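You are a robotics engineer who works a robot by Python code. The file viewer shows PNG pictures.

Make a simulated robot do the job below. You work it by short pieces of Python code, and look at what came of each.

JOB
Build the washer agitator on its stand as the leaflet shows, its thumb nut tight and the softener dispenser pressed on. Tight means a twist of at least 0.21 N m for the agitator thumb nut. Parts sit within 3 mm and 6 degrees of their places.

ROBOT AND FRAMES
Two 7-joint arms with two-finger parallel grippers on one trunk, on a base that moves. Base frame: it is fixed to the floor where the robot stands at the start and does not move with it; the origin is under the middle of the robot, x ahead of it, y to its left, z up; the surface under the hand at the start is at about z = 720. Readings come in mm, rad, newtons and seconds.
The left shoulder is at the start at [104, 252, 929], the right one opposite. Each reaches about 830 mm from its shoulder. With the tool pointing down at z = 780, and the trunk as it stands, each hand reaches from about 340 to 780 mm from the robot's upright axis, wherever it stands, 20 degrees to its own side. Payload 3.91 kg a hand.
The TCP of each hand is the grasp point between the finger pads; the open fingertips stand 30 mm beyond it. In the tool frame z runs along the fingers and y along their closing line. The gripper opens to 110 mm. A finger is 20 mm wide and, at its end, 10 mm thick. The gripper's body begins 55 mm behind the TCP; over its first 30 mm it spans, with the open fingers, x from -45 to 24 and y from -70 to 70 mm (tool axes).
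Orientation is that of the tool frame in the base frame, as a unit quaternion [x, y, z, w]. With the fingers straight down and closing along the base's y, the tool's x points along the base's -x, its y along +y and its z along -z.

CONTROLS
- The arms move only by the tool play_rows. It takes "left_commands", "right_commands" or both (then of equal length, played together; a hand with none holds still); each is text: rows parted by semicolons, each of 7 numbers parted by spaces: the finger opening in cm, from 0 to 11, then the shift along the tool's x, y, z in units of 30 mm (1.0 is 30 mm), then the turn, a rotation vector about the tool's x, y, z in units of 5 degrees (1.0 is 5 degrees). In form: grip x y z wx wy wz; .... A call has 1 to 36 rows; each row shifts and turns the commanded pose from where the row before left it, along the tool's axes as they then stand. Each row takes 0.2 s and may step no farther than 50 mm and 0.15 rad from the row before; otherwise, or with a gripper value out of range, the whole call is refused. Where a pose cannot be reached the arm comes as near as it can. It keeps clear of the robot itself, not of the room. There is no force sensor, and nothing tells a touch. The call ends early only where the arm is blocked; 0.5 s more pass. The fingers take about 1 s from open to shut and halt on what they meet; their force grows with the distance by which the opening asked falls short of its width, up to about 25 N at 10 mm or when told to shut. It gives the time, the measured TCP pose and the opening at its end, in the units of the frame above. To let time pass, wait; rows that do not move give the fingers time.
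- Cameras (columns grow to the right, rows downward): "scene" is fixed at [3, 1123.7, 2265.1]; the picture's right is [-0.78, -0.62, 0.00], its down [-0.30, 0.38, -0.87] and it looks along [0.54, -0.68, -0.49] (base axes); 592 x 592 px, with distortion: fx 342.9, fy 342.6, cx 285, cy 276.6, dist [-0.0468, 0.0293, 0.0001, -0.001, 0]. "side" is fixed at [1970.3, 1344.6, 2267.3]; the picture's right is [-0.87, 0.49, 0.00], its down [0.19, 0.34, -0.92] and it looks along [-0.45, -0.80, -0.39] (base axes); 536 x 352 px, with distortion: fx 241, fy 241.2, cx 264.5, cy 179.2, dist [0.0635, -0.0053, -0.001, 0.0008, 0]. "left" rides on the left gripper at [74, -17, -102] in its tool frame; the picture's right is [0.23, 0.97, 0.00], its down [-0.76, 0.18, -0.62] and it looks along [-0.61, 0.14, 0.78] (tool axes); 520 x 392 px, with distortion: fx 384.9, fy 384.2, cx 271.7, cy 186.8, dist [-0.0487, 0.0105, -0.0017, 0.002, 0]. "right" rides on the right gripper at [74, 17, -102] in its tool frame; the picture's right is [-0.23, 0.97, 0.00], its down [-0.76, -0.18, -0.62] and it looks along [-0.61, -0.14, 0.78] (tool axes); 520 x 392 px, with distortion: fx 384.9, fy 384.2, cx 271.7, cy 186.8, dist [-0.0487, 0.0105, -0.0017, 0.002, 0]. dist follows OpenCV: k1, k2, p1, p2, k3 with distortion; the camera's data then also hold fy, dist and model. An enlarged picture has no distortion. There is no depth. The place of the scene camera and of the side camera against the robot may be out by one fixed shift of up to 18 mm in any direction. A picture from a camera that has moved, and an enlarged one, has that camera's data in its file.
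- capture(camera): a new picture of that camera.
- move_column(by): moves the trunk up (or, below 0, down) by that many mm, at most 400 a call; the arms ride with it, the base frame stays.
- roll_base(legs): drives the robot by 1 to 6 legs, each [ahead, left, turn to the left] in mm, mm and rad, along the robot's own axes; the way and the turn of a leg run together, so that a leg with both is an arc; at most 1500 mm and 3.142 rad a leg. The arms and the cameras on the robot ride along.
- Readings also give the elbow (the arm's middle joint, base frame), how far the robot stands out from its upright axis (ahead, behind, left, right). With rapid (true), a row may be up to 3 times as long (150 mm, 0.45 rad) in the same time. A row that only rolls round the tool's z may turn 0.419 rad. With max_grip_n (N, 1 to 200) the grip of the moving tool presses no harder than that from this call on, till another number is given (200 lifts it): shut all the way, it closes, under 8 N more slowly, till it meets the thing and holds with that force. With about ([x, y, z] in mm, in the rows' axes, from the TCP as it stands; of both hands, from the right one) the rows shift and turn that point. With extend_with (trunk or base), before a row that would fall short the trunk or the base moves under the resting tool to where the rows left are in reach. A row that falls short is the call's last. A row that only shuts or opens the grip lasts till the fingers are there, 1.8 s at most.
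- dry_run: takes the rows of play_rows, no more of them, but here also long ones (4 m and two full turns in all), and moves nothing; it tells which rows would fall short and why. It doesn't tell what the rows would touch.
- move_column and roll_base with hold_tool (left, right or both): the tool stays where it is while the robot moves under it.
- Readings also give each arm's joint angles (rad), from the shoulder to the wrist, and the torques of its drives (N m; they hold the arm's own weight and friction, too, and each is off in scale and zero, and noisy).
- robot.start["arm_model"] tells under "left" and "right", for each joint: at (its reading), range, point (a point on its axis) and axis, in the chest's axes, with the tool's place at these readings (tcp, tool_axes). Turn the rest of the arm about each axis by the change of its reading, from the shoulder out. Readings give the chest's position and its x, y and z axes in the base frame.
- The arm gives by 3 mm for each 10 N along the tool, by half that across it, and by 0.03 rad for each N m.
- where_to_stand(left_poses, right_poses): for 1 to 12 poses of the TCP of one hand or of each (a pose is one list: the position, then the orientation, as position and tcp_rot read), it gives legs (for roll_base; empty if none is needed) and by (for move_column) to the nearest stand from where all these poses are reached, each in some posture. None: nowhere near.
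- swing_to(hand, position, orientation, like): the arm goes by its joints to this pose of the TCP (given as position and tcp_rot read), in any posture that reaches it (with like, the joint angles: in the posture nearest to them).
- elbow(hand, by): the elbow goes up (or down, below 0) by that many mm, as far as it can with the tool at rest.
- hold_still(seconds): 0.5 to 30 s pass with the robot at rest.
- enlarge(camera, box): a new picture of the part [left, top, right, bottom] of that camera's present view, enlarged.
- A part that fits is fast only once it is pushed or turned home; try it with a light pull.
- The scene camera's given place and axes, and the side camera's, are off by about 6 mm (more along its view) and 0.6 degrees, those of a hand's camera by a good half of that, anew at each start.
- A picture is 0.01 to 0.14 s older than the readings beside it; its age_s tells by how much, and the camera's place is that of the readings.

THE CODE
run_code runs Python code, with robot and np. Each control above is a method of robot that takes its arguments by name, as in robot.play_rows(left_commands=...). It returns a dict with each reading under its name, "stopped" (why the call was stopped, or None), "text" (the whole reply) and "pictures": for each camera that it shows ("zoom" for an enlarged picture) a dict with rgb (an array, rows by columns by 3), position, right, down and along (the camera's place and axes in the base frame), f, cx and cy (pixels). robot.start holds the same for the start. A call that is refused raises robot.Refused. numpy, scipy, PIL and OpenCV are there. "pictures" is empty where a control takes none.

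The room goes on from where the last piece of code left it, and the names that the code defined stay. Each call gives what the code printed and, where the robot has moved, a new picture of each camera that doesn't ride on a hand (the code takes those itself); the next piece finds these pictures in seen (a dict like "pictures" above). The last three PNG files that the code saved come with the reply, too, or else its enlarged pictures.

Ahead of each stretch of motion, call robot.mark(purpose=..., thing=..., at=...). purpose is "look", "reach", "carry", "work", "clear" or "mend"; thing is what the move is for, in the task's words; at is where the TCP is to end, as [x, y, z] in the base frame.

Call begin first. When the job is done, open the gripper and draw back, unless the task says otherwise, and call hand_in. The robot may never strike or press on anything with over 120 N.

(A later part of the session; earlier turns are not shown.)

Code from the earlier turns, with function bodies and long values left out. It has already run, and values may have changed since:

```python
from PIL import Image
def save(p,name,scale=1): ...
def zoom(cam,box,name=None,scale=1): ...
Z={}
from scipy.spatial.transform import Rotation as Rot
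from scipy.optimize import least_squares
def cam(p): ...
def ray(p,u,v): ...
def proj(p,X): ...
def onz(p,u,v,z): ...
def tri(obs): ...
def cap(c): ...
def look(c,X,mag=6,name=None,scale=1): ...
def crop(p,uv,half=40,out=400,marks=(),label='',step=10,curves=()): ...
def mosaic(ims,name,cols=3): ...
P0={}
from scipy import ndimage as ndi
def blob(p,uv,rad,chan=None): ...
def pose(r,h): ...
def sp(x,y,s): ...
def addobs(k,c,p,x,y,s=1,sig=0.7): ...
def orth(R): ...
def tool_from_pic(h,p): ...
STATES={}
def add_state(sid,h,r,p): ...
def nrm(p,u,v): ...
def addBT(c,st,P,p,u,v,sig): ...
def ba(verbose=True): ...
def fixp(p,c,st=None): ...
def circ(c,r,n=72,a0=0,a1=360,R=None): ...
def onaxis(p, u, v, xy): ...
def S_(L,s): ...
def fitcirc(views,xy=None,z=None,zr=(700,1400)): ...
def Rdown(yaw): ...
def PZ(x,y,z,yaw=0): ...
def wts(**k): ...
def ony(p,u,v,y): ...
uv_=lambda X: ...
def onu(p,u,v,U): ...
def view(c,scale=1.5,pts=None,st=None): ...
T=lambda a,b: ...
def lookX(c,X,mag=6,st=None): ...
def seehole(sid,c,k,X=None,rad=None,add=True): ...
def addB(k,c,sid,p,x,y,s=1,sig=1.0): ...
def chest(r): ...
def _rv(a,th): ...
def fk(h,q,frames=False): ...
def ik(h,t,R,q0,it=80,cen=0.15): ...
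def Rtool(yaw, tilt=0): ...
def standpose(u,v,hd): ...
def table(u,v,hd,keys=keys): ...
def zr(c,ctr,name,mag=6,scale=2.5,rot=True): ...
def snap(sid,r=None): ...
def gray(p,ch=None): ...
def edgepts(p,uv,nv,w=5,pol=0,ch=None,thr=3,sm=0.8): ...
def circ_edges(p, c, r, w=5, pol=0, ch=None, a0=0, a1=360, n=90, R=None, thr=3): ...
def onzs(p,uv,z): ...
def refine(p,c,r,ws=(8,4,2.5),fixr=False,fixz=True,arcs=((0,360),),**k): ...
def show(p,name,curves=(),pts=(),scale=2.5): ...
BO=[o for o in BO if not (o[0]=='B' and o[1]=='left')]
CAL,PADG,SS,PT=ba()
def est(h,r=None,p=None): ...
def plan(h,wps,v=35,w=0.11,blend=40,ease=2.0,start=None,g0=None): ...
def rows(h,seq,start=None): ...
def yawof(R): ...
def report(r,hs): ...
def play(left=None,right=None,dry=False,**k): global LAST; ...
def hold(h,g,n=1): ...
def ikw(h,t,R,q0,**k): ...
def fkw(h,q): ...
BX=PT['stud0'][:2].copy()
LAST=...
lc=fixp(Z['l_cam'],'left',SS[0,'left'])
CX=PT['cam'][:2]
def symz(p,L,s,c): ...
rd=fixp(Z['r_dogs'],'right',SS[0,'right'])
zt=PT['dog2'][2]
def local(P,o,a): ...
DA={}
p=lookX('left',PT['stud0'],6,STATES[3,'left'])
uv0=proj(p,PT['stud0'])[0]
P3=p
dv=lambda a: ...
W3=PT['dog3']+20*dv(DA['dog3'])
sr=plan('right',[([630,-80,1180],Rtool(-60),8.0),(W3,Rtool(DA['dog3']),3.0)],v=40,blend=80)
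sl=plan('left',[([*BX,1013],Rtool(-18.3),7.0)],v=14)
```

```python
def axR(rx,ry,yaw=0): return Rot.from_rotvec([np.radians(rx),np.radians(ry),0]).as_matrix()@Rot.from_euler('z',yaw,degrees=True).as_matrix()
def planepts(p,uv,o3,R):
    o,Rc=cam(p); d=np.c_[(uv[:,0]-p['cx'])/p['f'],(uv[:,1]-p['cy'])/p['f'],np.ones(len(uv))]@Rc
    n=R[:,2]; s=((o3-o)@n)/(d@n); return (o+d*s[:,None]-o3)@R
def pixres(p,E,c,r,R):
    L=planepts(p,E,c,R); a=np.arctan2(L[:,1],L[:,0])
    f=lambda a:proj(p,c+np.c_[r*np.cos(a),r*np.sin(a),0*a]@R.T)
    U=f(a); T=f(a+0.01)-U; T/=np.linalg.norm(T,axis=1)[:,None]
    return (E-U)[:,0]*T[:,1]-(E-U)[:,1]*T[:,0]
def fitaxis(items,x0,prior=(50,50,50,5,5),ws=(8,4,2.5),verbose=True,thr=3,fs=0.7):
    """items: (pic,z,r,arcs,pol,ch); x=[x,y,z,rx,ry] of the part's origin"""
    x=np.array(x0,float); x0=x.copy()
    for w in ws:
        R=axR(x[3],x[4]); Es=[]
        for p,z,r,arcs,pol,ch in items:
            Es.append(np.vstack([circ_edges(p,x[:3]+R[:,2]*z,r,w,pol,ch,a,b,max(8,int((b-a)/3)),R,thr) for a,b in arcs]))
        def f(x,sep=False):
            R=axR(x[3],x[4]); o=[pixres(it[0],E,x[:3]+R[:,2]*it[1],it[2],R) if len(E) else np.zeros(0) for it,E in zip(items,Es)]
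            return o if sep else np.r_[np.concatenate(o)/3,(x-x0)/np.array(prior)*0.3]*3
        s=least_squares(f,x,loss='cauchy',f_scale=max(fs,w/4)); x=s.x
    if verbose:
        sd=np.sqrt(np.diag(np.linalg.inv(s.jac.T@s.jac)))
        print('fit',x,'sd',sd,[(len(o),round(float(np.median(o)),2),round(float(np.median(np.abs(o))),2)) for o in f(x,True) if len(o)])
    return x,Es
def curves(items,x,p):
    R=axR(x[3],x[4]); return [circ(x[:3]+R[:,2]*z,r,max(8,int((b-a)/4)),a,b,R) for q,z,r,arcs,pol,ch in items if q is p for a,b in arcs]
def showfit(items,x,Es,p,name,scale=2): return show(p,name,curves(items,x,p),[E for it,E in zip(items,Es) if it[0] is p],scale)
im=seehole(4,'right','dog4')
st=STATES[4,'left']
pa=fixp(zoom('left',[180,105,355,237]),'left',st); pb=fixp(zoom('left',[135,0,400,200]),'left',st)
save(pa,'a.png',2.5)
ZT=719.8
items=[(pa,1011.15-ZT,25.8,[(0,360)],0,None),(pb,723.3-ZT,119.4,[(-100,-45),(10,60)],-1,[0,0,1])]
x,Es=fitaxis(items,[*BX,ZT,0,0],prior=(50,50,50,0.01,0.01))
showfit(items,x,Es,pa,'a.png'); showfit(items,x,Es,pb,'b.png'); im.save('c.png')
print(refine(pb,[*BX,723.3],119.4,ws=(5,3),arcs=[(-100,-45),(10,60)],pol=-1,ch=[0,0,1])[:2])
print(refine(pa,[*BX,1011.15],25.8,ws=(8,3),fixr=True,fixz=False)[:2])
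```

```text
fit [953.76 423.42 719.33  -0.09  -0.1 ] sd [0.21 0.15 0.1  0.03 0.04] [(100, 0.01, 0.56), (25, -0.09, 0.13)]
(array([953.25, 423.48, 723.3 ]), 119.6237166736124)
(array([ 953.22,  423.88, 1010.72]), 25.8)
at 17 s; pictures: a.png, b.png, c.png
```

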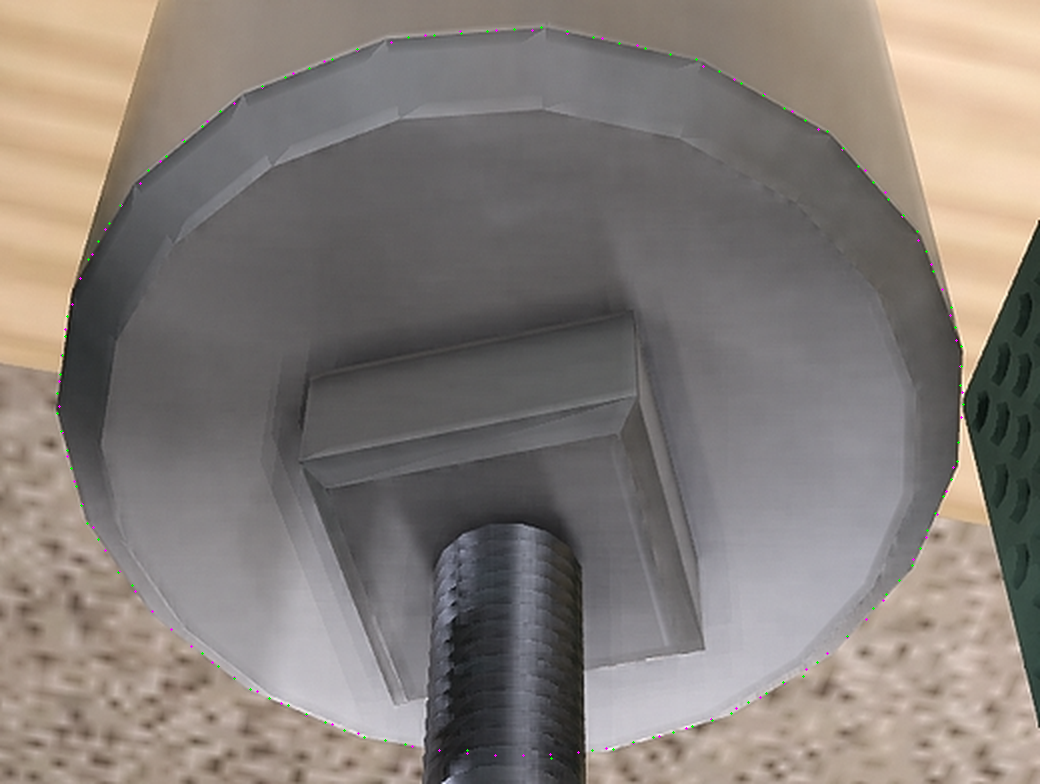

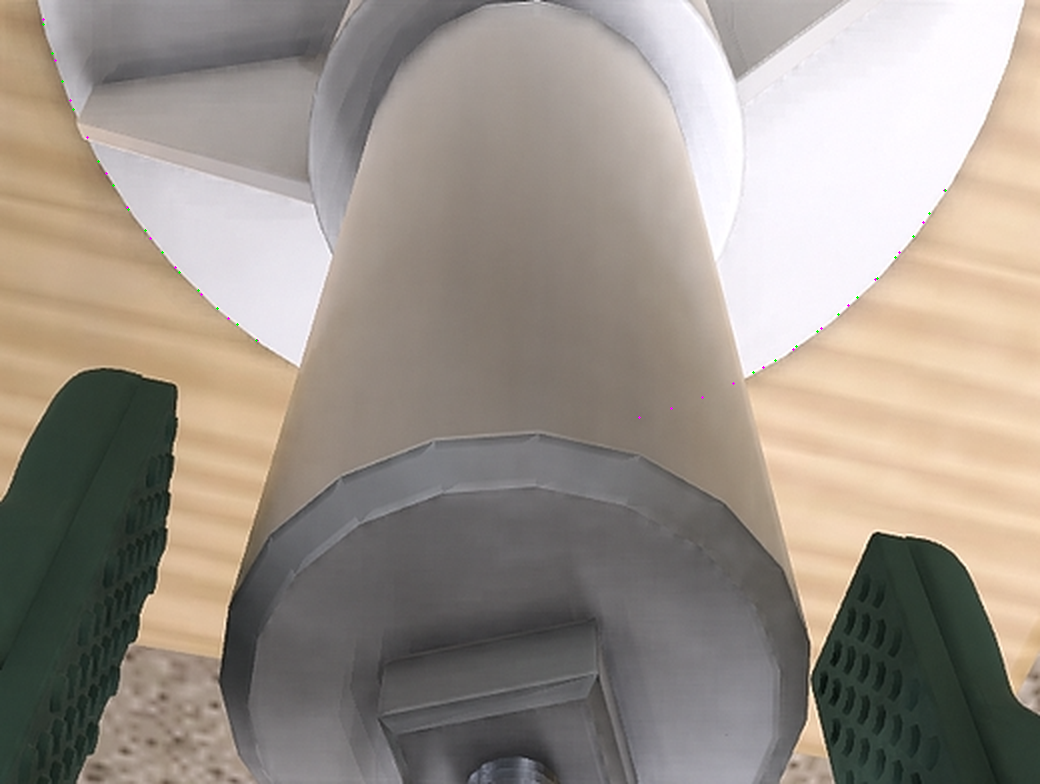

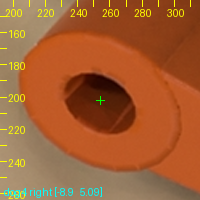

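```python
SX=PT['shaft'][:2].copy()
r=play(left=hold('left',0.0,1))
robot.mark(purpose='carry',thing='agitator base',at=[float(SX[0]),float(SX[1]),1042.0])
sl=plan('left',[([*BX,1106],Rtool(-18.3)),([*SX,1106],Rtool(-43.8))],v=[15,25],blend=40,ease=3)
r=play(left=sl,dry=True)
if 'every row' in r['text']: r=play(left=sl)
snap(5)
mosaic([view('left',1.5,PT),view('right',1.5,PT)],'a.png',2)
p5s=lookX('side',np.array([*SX,900]),4); save(p5s,'b.png',2.5)
```

```text
NOTE ["left joints allow a turn about the tool's z of: [3.665, -2.443]"]
t 18.4 stopped None
left at [ 953.11  424.6  1012.93] err [ 0.58 -0.19 -0.07] rot err(deg) [ 0.  0. -0.] yaw -18.3 w 51.3 q [ 2.42  0.92 -1.89  1.45  1.79 -1.57  0.65] tau [20.4  -2.89  6.43 -0.23 -0.06  0.1  -0.15]
chest [323.2, 322.1, 1135.7]
25 rows: every row is in reach
NOTE ["left joints allow a turn about the tool's z of: [4.189, -2.094]"]
t 23.8 stopped None
left at [ 666.09  145.31 1106.35] err [-0.26  0.3   0.35] rot err(deg) [0.09 0.21 0.26] yaw -43.5 w 0.2 q [ 2.59  0.22 -1.68  1.64  2.09 -1.55  1.1 ] tau [19.17  1.38  5.81 -1.73  0.    0.19 -0.1 ]
chest [320.6, 322.5, 1133.7]
at 24 s; pictures: scene, side, a.png, b.png
```

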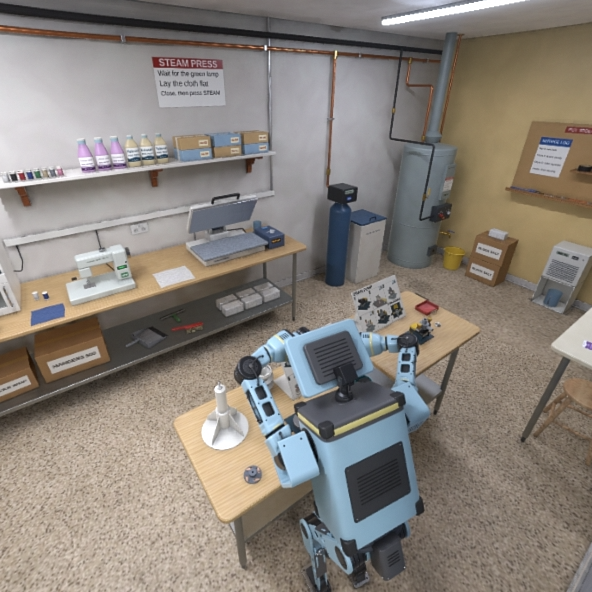

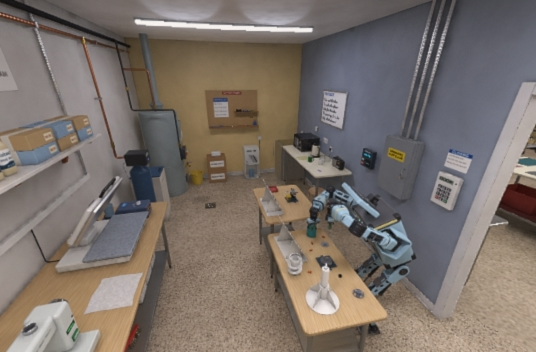

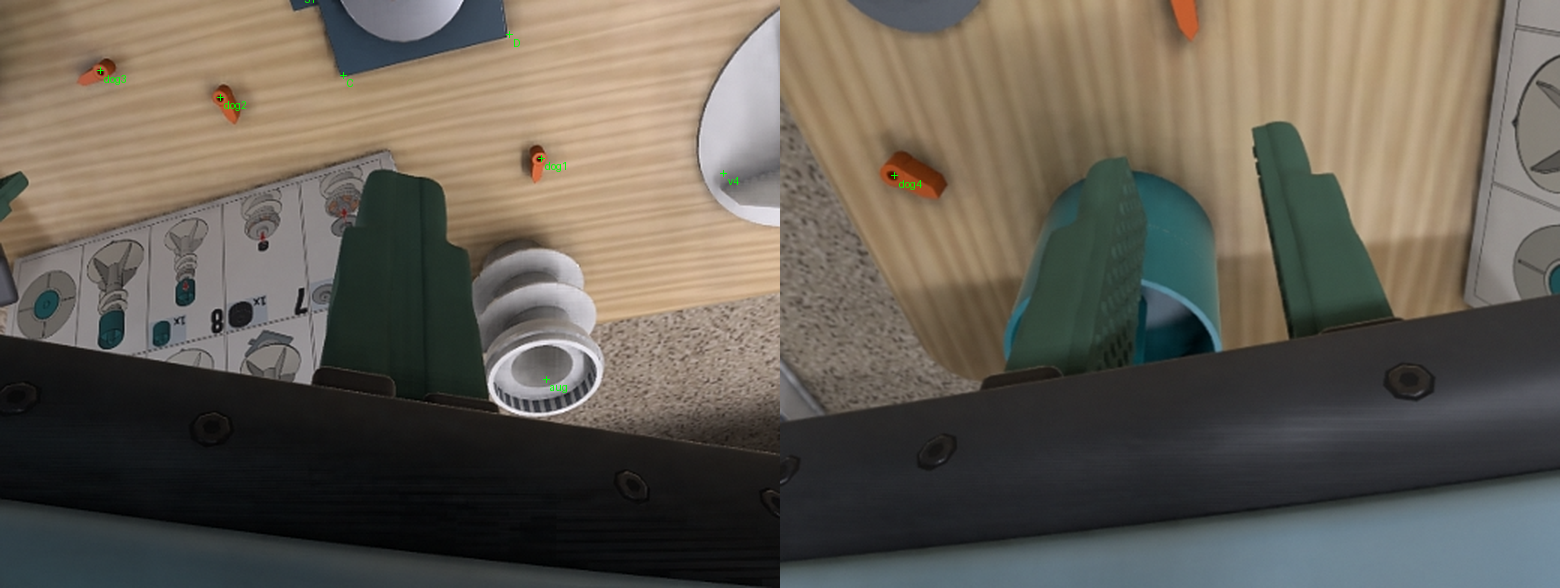

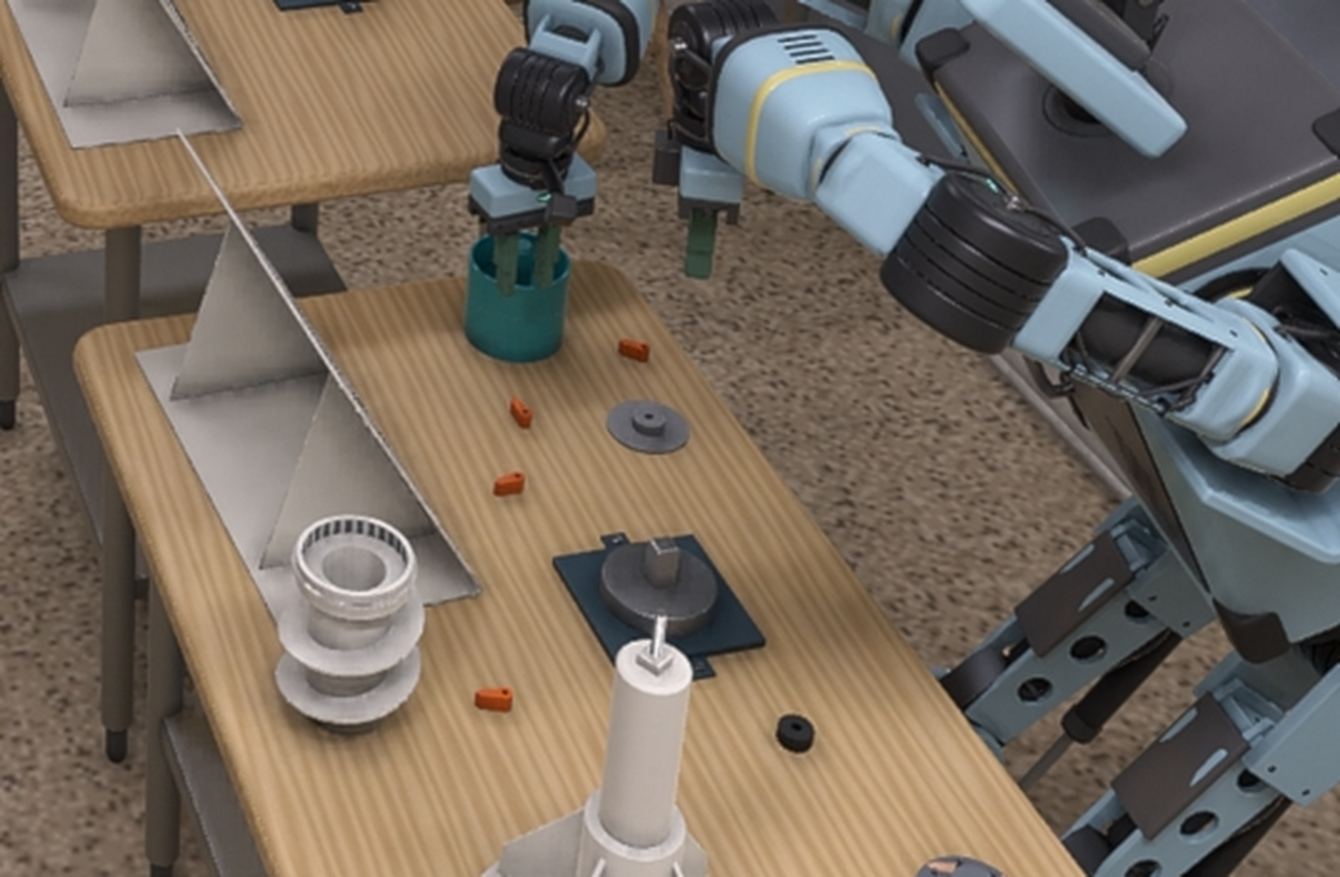

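```python
a=fixp(zoom('scene',[185,372,265,452]),'scene'); b=fixp(zoom('side',[298,260,356,318]),'side')
def diffim(p,q,s):
    A=p['rgb'].astype(np.uint8); B=q['rgb'].astype(np.uint8)
    im=Image.fromarray(np.dstack([A[:,:,2],B[:,:,2],B[:,:,2]])); return im.resize((int(im.width*s),int(im.height*s)),Image.LANCZOS)
diffim(Z['sc_base'],a,1.7).save('a.png'); diffim(Z['sd_base'],b,2.5).save('b.png')
for pa_,pb_ in [(fixp(Z['sc_base'],'scene'),fixp(Z['sd_base'],'side')),(a,b)]:
    items=[(pa_,723.3-ZT,119.5,[(-30,20),(60,230)],-1,[0,0,1]),(pb_,723.3-ZT,119.5,[(-60,160)],-1,[0,0,1])]
    x,Es=fitaxis(items,[*BX,ZT,0,0],prior=(50,50,0.01,0.001,0.001))
print(LAST['text'])
```

```text
fit [952.23 425.49 719.8    0.     0.  ] sd [0.15 0.13 0.01 0.   0.  ] [(61, -0.13, 0.23), (73, -0.23, 0.23)]
fit [958.41 419.35 719.8    0.     0.  ] sd [0.15 0.13 0.01 0.   0.  ] [(60, -0.12, 0.19), (73, -0.3, 0.3)]
clock: 23.8
left_position: [667.7, 144.7, 1105.9]
left_tcp_rot: [0.371, 0.929, 0.0, -0.002]
left_gripper_width: 0.2
left_joint angles: [2.588, 0.223, -1.684, 1.644, 2.091, -1.548, 1.098]
left_joint torques: [19.17, 1.38, 5.81, -1.73, 0.0, 0.19, -0.1]
left_elbow: [728.9, 448.1, 1290.2]
right_position: [601.6, -130.4, 899.7]
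right_tcp_rot: [0.769, 0.64, -0.001, 0.0]
right_gripper_width: 30.0
right_joint angles: [2.335, 0.867, -2.044, 1.829, -1.459, 1.279, -0.955]
right_joint torques: [14.91, -2.75, 6.44, -0.18, -0.05, 0.04, 0.0]
right_elbow: [324.4, -227.4, 1176.5]
left joints allow a turn about the tool's z of: [4.189, -2.094]
trunk travel left (down, up): [-388.0, 127.0]
robot x, y, heading: [283.5, 343.1, -0.468]
stands out: [563.0, 295.0, 356.0, 566.0]
chest position: [320.6, 322.5, 1133.7]
chest axes: [[0.7875, -0.4014, -0.4676], [0.4541, 0.891, 0.0], [0.4167, -0.2123, 0.8839]]
at 24 s; pictures: a.png, b.png
```

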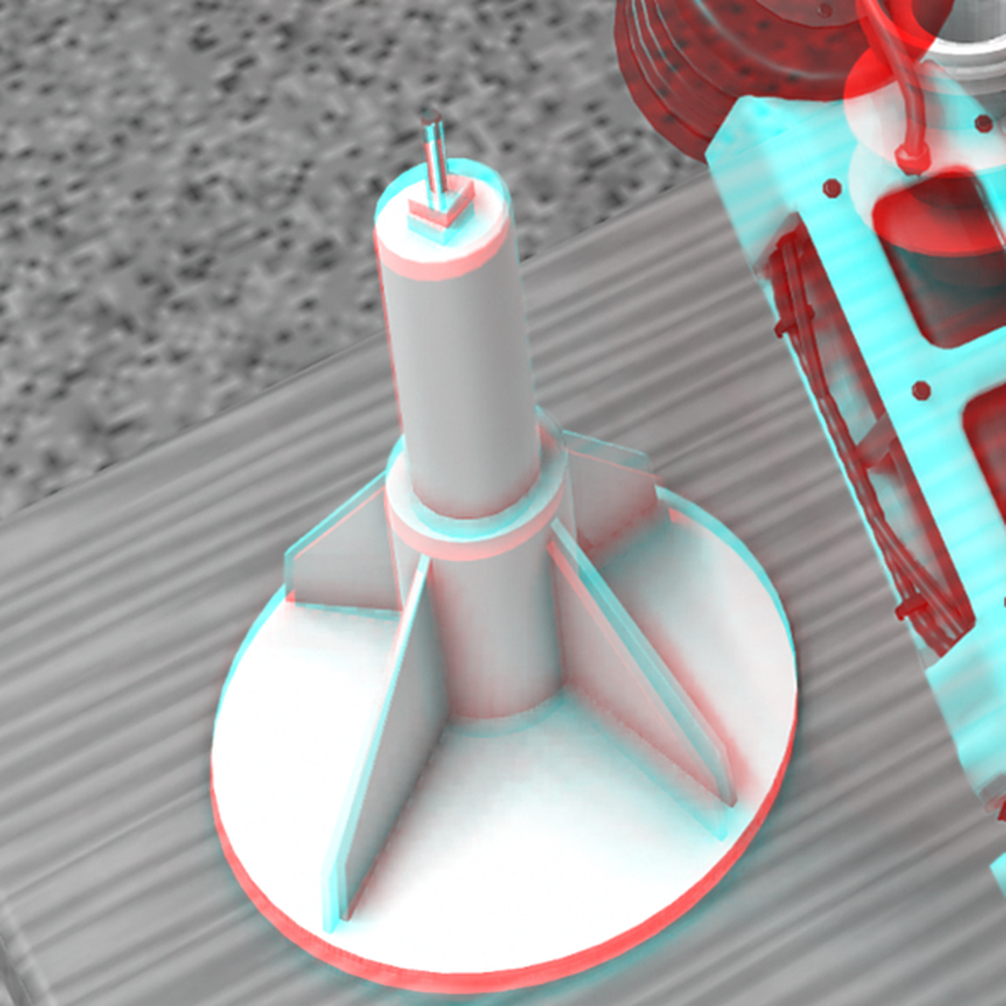

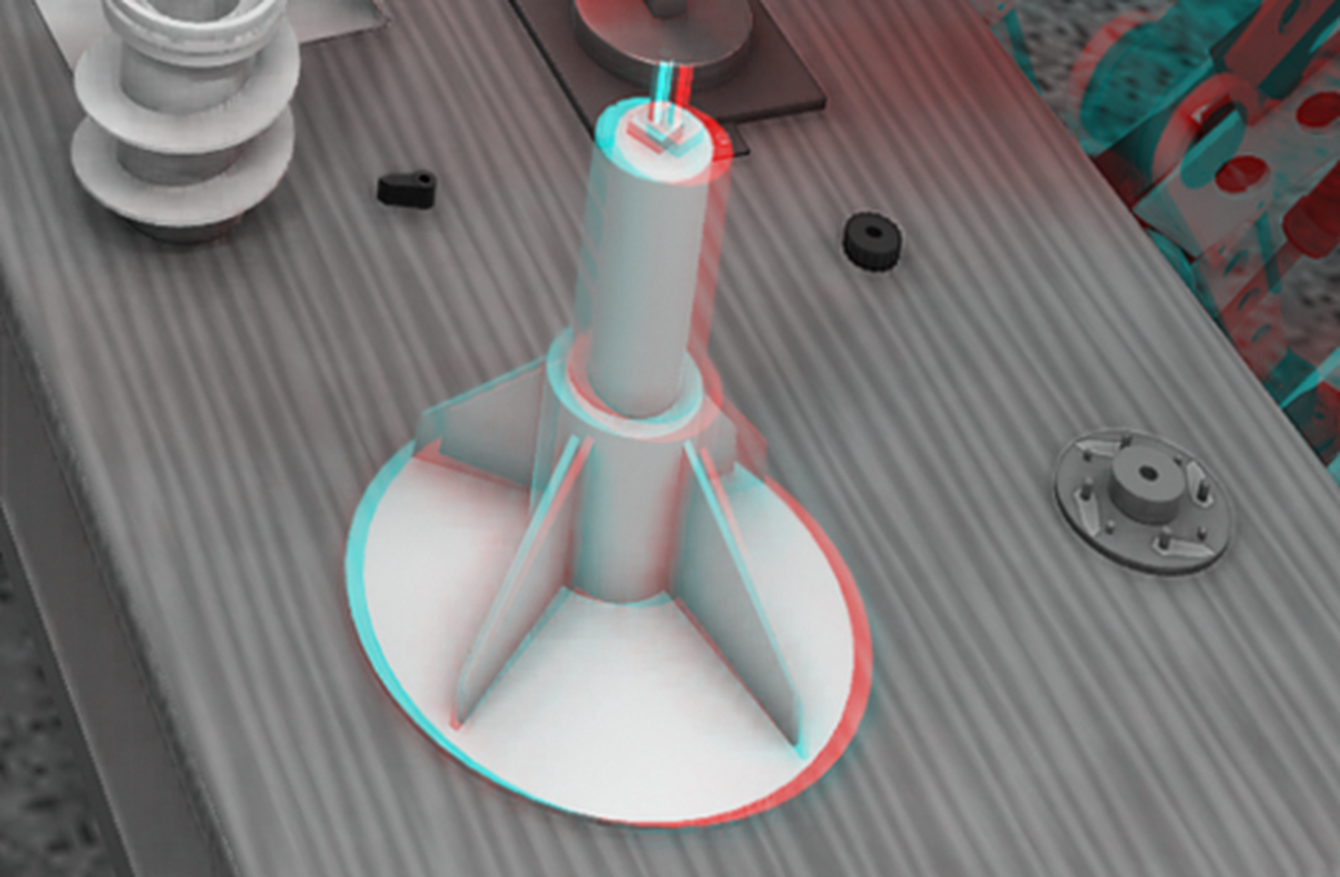

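```python
def vane_yaw(views,x,yaws):
    best=[]
    for yw in yaws:
        tot=0
        for p in views:
            g=ndi.gaussian_gradient_magnitude(gray(p),1.0)
            for k in range(4):
                R=axR(x[3],x[4],yw+90*k)
                for sy in (-2.5,2.5):
                    s=np.linspace(0.1,1,30); L=np.c_[37+s*(110-37),0*s+sy,140+s*(32-140)]
                    uv=proj(p,x[:3]+L@R.T); tot+=np.minimum(ndi.map_coordinates(g,[uv[:,1],uv[:,0]],order=1),10).sum()
        best.append(tot)
    return yaws[int(np.argmax(best))],np.array(best)
ys=np.arange(0,20,0.25)
x_old=np.array([952.23,425.49,ZT,0,0]); x_new=x.copy()
print(vane_yaw([fixp(Z['sc_base'],'scene'),fixp(Z['sd_base'],'side')],x_old,ys)[0],vane_yaw([a,b],x_new,ys)[0])
for nm,p,L in [('old',fixp(Z['sc_base'],'scene'),[(328,932),(725,839)]),('new',a,[(345,919),(733,805)])]:
    V=[onz(p,*sp(*q,1.7),727.7)[:2]-(x_old if nm=='old' else x_new)[:2] for q in L]; print(nm,[np.degrees(np.arctan2(v[1],v[0]))%90 for v in V])
# the left camera's view from above the stand also serves the calibration
ims=[seehole(5,'left',k) for k in ('dog1','dog2','dog3')]
p=lookX('left',PT['aug'],4,STATES[5,'left']); co,ro,E,e=refine(p,PT['aug'],48,ws=(10,4,2.5),pol=-1); ci,ri,E2,e2=refine(p,co,43.3,ws=(4,2.5),pol=1); print(co,ro,e,ci,ri,e2)
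BO.append(('aug','left',5,nrm(p,*proj(p,(co+ci)/2)[0]),0.5/p['f']))
mosaic(ims,'a.png',3)
CAL,PADG,SS,PT=ba()
```

```text
8.25 12.0
old [np.float64(8.670267118172418), np.float64(8.325994482339183)]
new [np.float64(12.487346032577847), np.float64(11.939915382804031)]
[976.6  101.05 878.24] 48.01747142969321 0.03959544557862671 [976.51 101.09 878.24] 43.41031031866424 0.05532475844436391
cost 19.285842848008908 n 102 shift [ 3.11  4.48 -3.74] pad [ 9.63  0.51 29.7 ]
scene [-0.48  2.72 -0.93 -1.95 -1.35 -0.27] sd [3.89 3.72 3.72 1.86 1.56 1.  ]
side [ 1.7  -0.94 -0.49  3.75 -1.77 -2.38] sd [3.97 3.63 3.73 1.11 1.18 1.94]
left [ 3.79  1.63 -0.29 -3.41  0.84  0.82] sd [0.54 0.28 0.79 1.77 1.46 0.94]
right [-5.64 -3.23  1.54 -1.47  3.56 -3.4 ] sd [0.46 0.27 0.79 1.6  1.37 1.03]
(0, 'left') [ 0.11  0.41  0.2   0.28 -0.12  0.03]
(0, 'right') [ 0.54 -0.64  0.15 -0.16 -0.66 -0.86]
(1, 'left') [ 0.21 -0.22 -0.17 -0.03 -0.12  0.05]
(1, 'right') [-0.4  -0.17 -0.3  -0.09  0.72  0.36]
(2, 'left') [-0.25 -0.35  0.06 -0.35  0.08 -0.04]
(2, 'right') [-0.12  0.16 -0.09  0.1   0.11  0.06]
(3, 'left') [-0.23  0.27 -0.09  0.05  0.04 -0.  ]
(3, 'right') [-0.  0.  0. -0. -0. -0.]
(4, 'left') [-0. -0. -0.  0. -0.  0.]
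(4, 'right') [ 0.54 -0.32 -0.31 -0.08 -0.22  0.09]
(5, 'left') [-0.4   0.88  0.62  0.26  0.33 -0.04]
(5, 'right') [-0. -0. -0. -0. -0.  0.]
A [579.71  98.29 727.37] [0.8  0.7  1.21]
B [619.77 230.38 727.48] [0.84 0.76 1.22]
C [712.16  58.36 727.43] [0.69 0.62 1.22]
D [752.2  190.96 727.22] [0.76 0.66 1.22]
S1 [641.96  65.84 724.97] [0.68 0.59 1.3 ]
S2 [689.15 222.84 725.72] [0.78 0.62 1.35]
aug [975.4  102.2  878.75] [0.75 0.62 1.24]
cam [681.4  508.98 741.57] [0.8  0.63 1.15]
cap [501.81 -45.61 732.71] [0.68 0.75 1.35]
dog1 [861.59 171.66 734.81] [0.69 0.62 1.21]
dog2 [672.78 -38.8  734.81] [0.6  0.56 1.21]
dog3 [ 604.08 -109.68  734.8 ] [0.62 0.59 1.22]
dog4 [ 430.35 -131.83  734.82] [0.7  0.64 1.21]
nut [675.3  320.45 732.82] [0.69 0.55 1.12]
shaft [665.75 144.72 788.28] [0.65 0.56 1.2 ]
stud0 [ 952.15  424.49 1061.38] [0.77 0.57 1.15]
v1 [935.29 534.76 727.63] [1.2  1.11 1.74]
v2 [1061.13  442.71  728.39] [1.29 1.23 1.85]
v3 [840.74 409.59 727.92] [1.15 1.14 1.87]
v4 [967.26 314.13 726.1 ] [1.18 1.22 1.87]
big []
at 24 s; pictures: a.png
```

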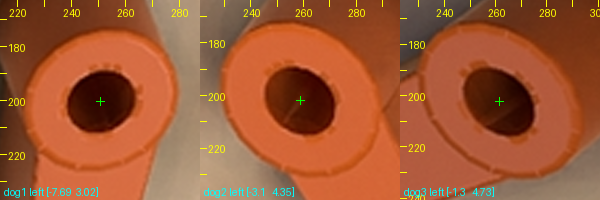

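```python
BX=np.array([958.3,418.35]); BYAW=12.4; PSI=-14.6
robot.mark(purpose='mend',thing='agitator base',at=[float(BX[0]),float(BX[1]),1012.0])
sl=plan('left',[([*BX,1128],Rtool(PSI),7.2),([*BX,1012],None,7.0)],v=[40,22],blend=30)
r=play(left=sl)
r=play(left=hold('left',0.0,3)); TAU0=np.array(r['left_joint torques'])
def basefit(sid,dz=0,side=True,x0=None,name=None):
    st=STATES[sid,'left']
    pa=fixp(zoom('left',[175,90,360,230]),'left',st); pb=fixp(zoom('left',[135,0,400,200]),'left',st)
    t,R=st; yw=yawof(R)
    x0=np.array([t[0],t[1],ZT+dz,0,0]) if x0 is None else x0
    items=[(pa,1011.15-ZT,25.8,[(0,360)],0,None),(pb,723.3-ZT,119.6,[(yw-82,yw-27),(yw+32,yw+78)],-1,[0,0,1])]
    x,Es=fitaxis(items,x0,prior=(50,50,50,5,5),ws=(16,8,4,2.5))
    if name: mosaic([showfit(items,x,Es,pa,None,1.5),showfit(items,x,Es,pb,None,1.5)],name,2)
    print('post top in tool',R.T@(x[:3]+axR(x[3],x[4])[:,2]*(1011.15-ZT)-t))
    return x
snap(6); x6=basefit(6,0,name='a.png')
r=play(left=plan('left',[([*BX,1022],)],v=5,ease=1))
snap(7); x7=basefit(7,3,name='b.png')
def force(h,r,tau0):
    q=r[h+'_joint angles']; t,R,Js=fk(h,q,True); c,Rc=chest(r); J=np.array([Rc@np.cross(a,t-p)/1000 for p,a in Js])
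    d=np.array(r[h+'_joint torques'])-tau0
    return np.linalg.lstsq(J,d,rcond=None)[0],(J[:,2]@d)/(J[:,2]@J[:,2]),d,J[:,2]
print(force('left',r,TAU0))
```

```text
NOTE ["left joints allow a turn about the tool's z of: [3.665, -2.269]"]
t 27.6 stopped None
left at [ 958.16  420.18 1011.42] err [-0.14  1.83 -0.58] rot err(deg) [-0.24 -0.08  0.12] yaw -14.5 w 70.3 q [ 2.44  0.9  -1.91  1.42  1.81 -1.56  0.7 ] tau [20.17 -3.47  6.15 -0.23 -0.13  0.26 -0.11]
chest [322.9, 320.6, 1130.2]
NOTE ["left joints allow a turn about the tool's z of: [3.665, -2.269]"]
t 28.8 stopped None
left at [ 958.03  419.69 1011.26] err [-0.27  1.34 -0.74] rot err(deg) [-0.24 -0.08  0.01] yaw -14.6 w 51.2 q [ 2.44  0.9  -1.91  1.42  1.81 -1.56  0.7 ] tau [21.24 -3.05  5.94 -0.09 -0.35  0.13  0.02]
chest [322.9, 320.6, 1130.2]
fit [959.08 419.36 719.87  -0.12  -0.03] sd [0.21 0.13 0.11 0.03 0.04] [(84, 0.02, 0.5), (25, -0.03, 0.11)]
post top in tool [ 0.04 -0.19  0.41]
NOTE ["left joints allow a turn about the tool's z of: [3.665, -2.269]"]
t 29.9 stopped None
left at [ 958.84  418.41 1021.32] err [ 0.54  0.06 -0.68] rot err(deg) [-0.23  0.03  0.12] yaw -14.5 w 51.2 q [ 2.47  0.88 -1.94  1.41  1.83 -1.57  0.69] tau [24.29 -3.35  8.16 -0.93 -0.16  0.24 -0.14]
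chest [323.4, 320.6, 1129.8]
fit [963.01 418.79 723.07  -0.09  -0.56] sd [0.38 0.3  0.23 0.06 0.07] [(19, 0.09, 0.61), (20, -0.32, 0.63)]
post top in tool [-0.41  0.49  7.9 ]
(array([ 0.8 , -0.31,  6.16]), np.float64(6.391783360987987), array([ 3.05, -0.3 ,  2.22, -0.84,  0.19,  0.11, -0.16]), array([ 0.5 , -0.05,  0.32, -0.08,  0.  ,  0.  ,  0.  ]))
at 30 s; pictures: scene, side, a.png, b.png
```

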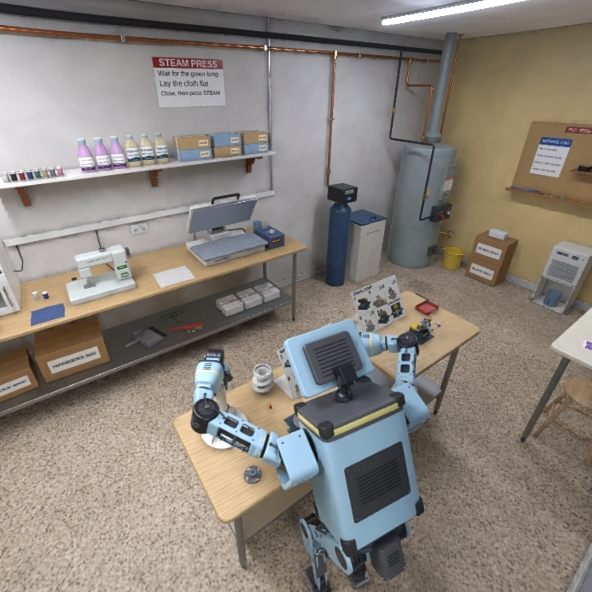

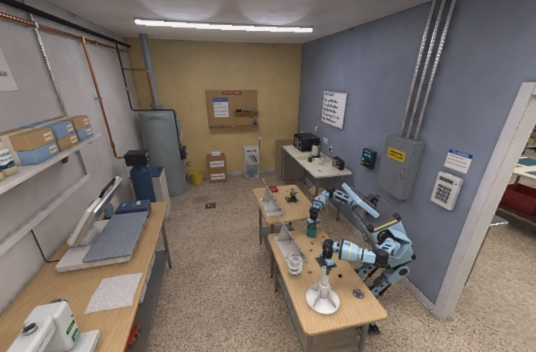

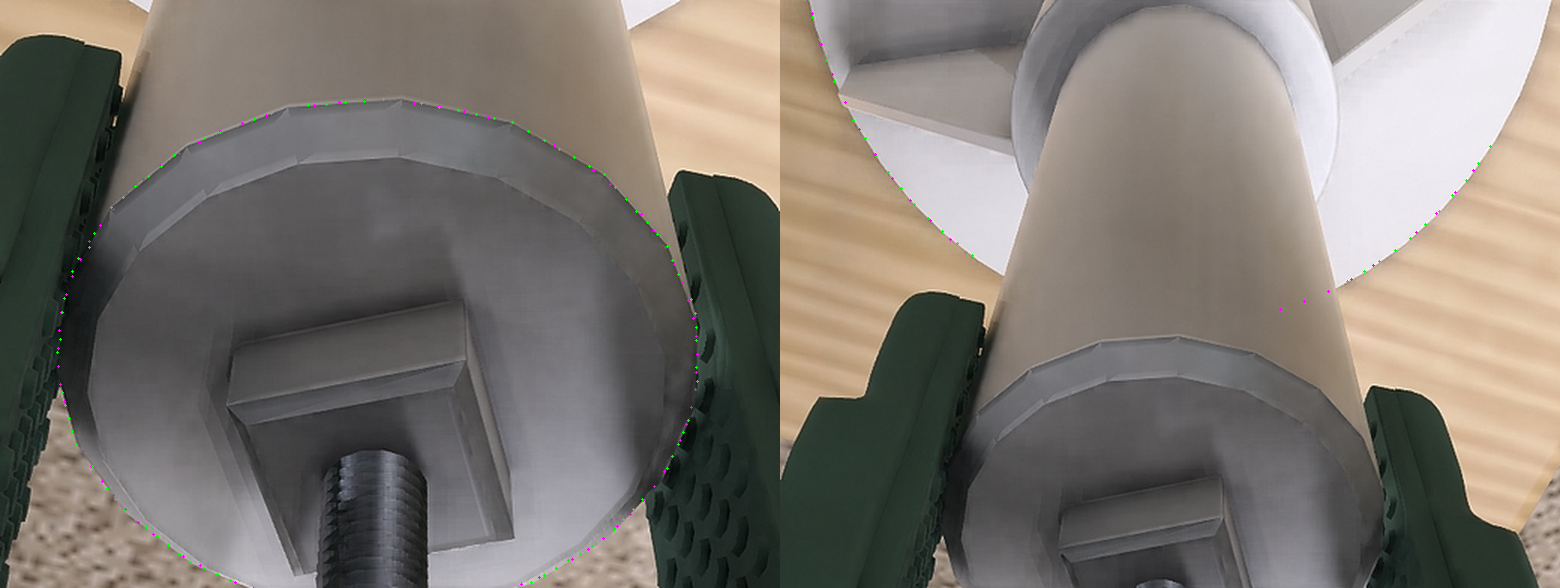

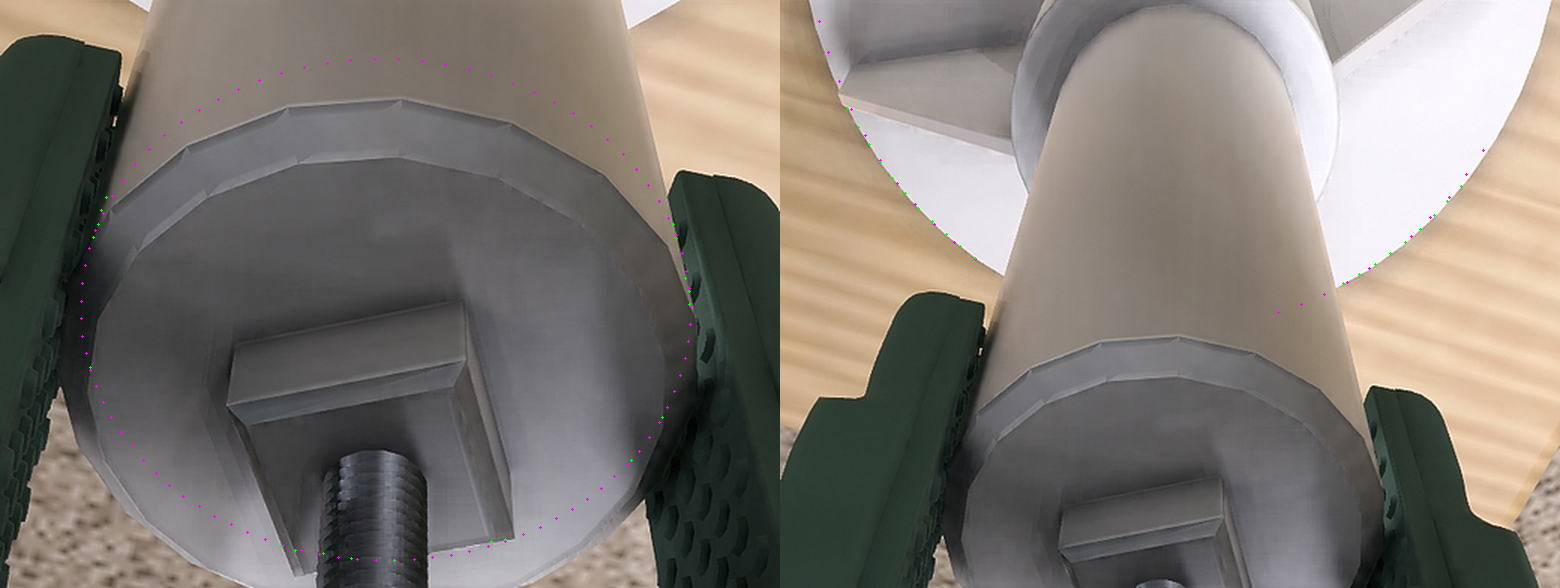

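```python
SX=PT['shaft'][:2].copy()
robot.mark(purpose='carry',thing='agitator base',at=[float(SX[0]),float(SX[1]),1041.0])
sl=plan('left',[([*BX,1100],Rtool(PSI)),([*SX,1100],Rtool(-43.8))],v=[12,22],blend=35,ease=3)
r=play(left=sl)
snap(8)
mosaic([view('left',1.5,PT),view('right',1.5,PT)],'a.png',2)
p8s=lookX('side',np.array([*SX,900]),4); save(p8s,'b.png',2.5)
if r['left_gripper_width']>40: x8=basefit(8,88,name='c.png')
```

```text
NOTE ["left joints allow a turn about the tool's z of: [4.189, -2.094]"]
t 35.8 stopped None
left at [ 665.21  144.42 1100.77] err [-0.53 -0.3   0.77] rot err(deg) [-0.02  0.26  0.01] yaw -43.8 w 51.2 q [ 2.58  0.22 -1.69  1.66  2.09 -1.54  1.1 ] tau [22.53  2.17  7.17 -2.37 -0.01  0.24 -0.06]
chest [322.5, 320.4, 1133.0]
fit [665.56 145.33 808.85   0.1    0.19] sd [0.2  0.16 0.14 0.03 0.03] [(81, 0.01, 0.72), (25, -0.02, 0.13)]
post top in tool [ 0.1  -0.21  0.36]
at 36 s; pictures: scene, side, a.png, b.png, c.png
```

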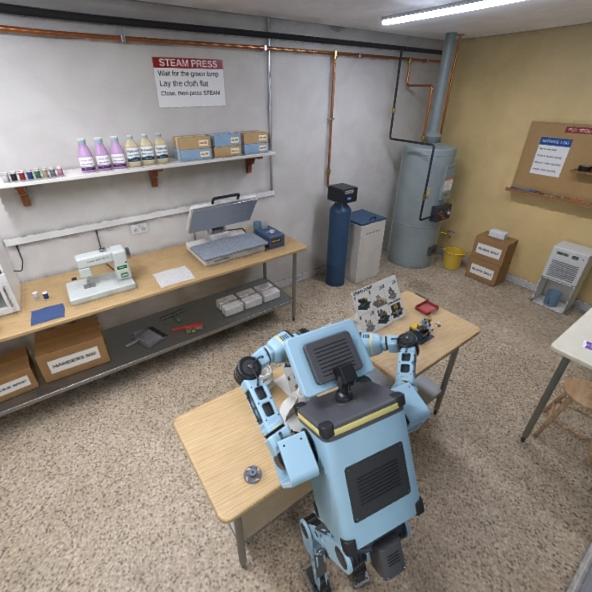

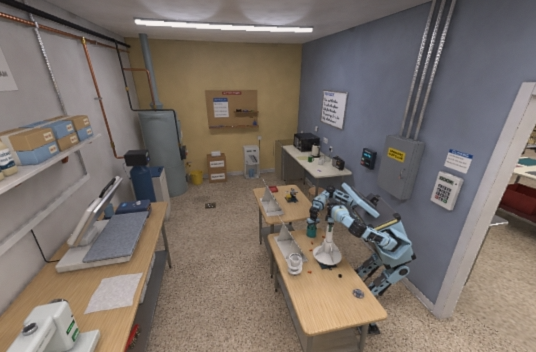

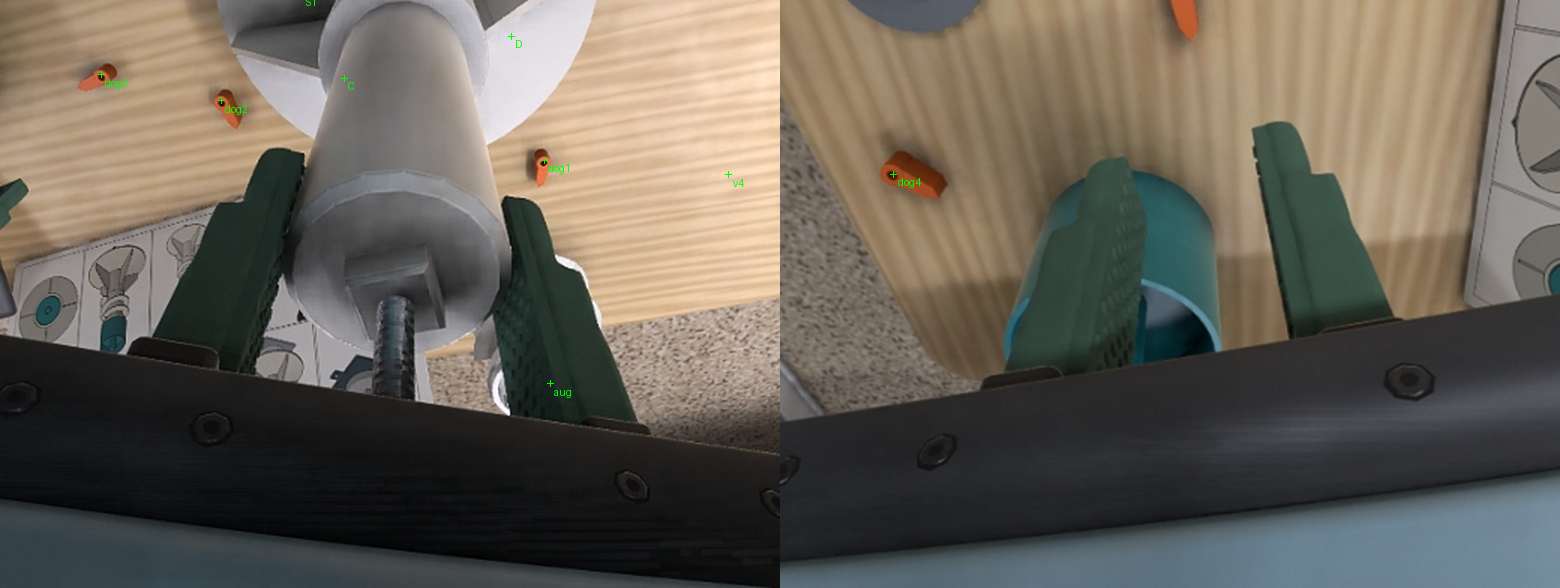

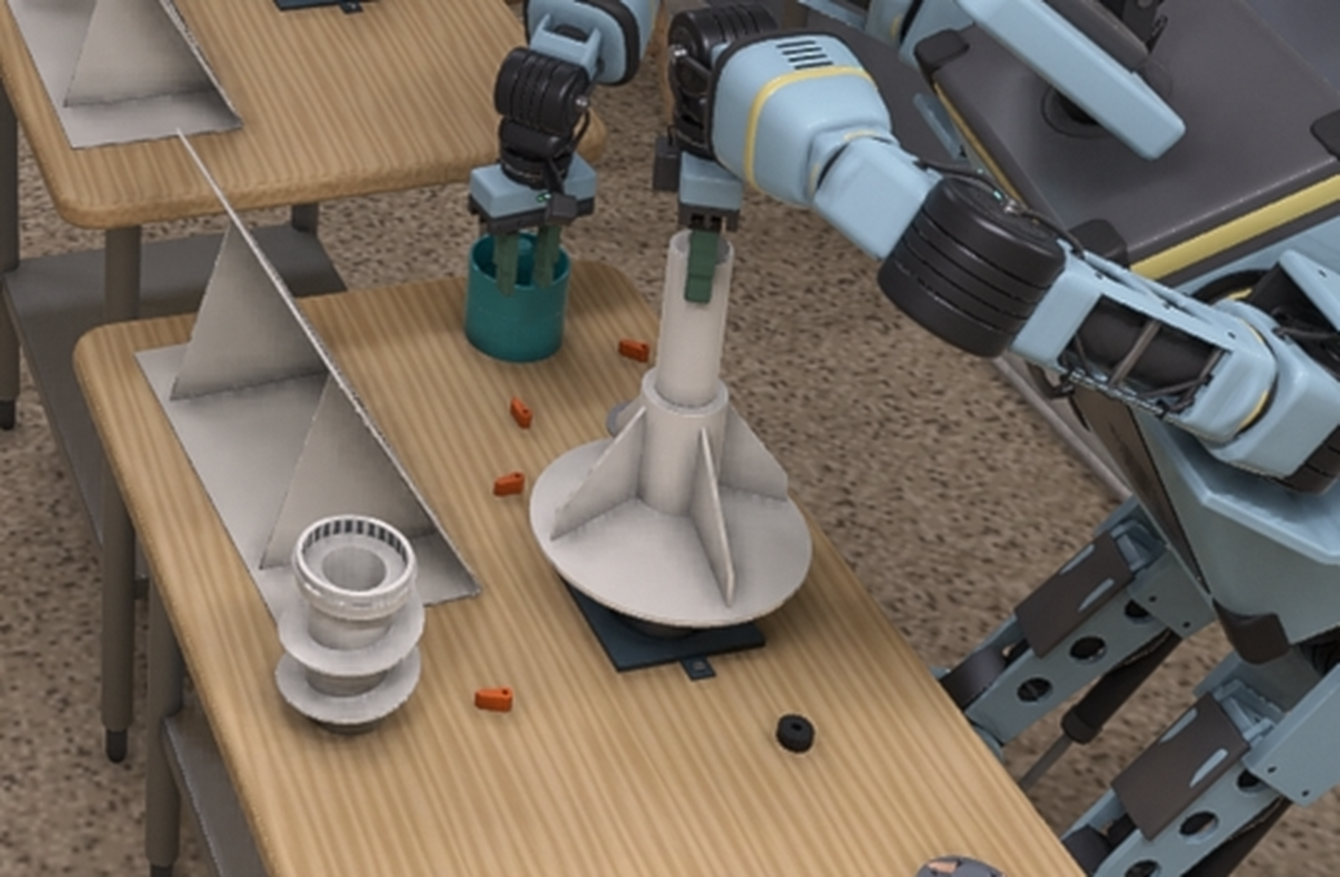

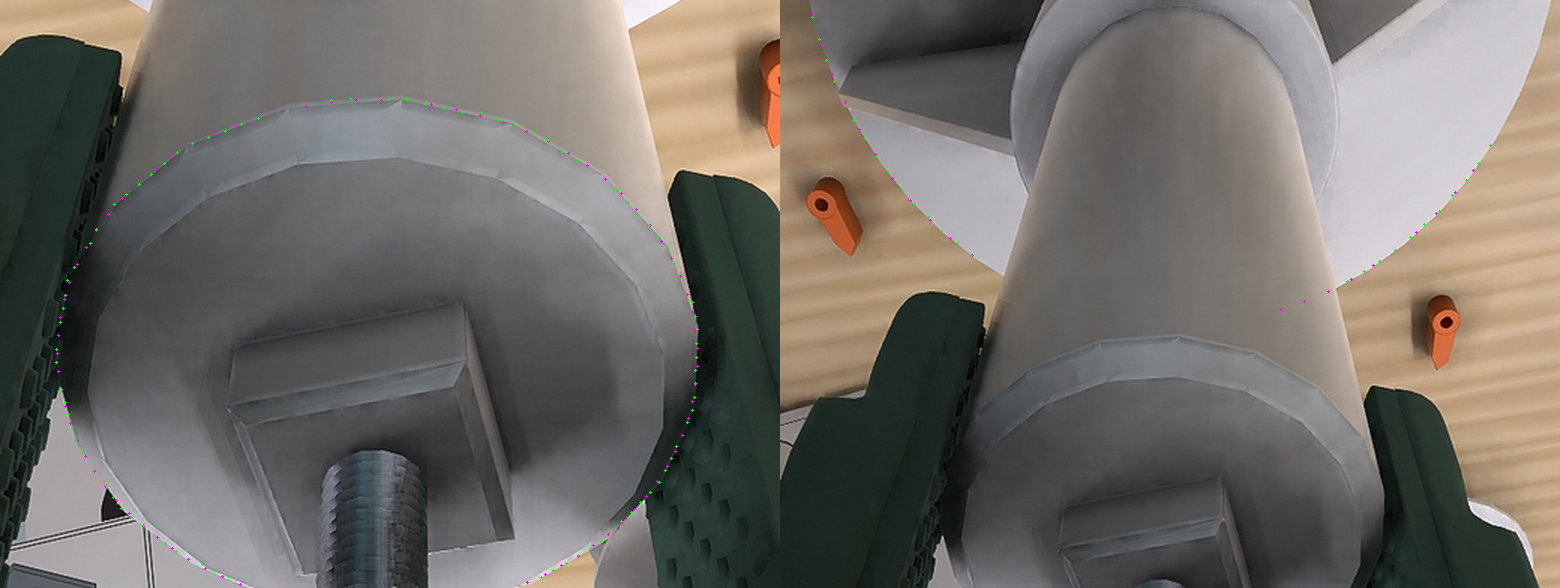

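```python
ims=[seehole(8,'left',k) for k in ('dog1','dog2','dog3')]
CAL,PADG,SS,PT=ba(False); print('state corr',SS[8,'left'][0]-STATES[8,'left'][0],'shaft',PT['shaft'])
keep=STATES[8,'left']; STATES[8,'left']=SS[8,'left']; x8=basefit(8,88); STATES[8,'left']=keep
ps=lookX('side',np.array([*SX,830]),6)
items=[(ps,723.3-ZT,119.6,[(-70,-25),(-10,60),(85,150),(170,190)],-1,[0,0,1])]
xs,Es=fitaxis(items,x8,prior=(50,50,0.01,0.001,0.001)); showfit(items,xs,Es,ps,'a.png',2.5)
print('yaw',vane_yaw([ps],xs,np.arange(-25,-8,0.25))[0])
```

```text
state corr [-0.56  0.69 -0.56] shaft [665.84 144.58 788.46]
fit [664.71 146.07 808.3    0.11   0.25] sd [0.2  0.16 0.13 0.03 0.03] [(79, -0.02, 0.66), (25, -0.03, 0.13)]
post top in tool [ 0.08 -0.19  0.35]
fit [668.92 150.   808.3    0.11   0.25] sd [0.46 0.39 0.01 0.   0.  ] [(59, -0.13, 0.26)]
yaw -16.75
at 36 s; pictures: a.png
```

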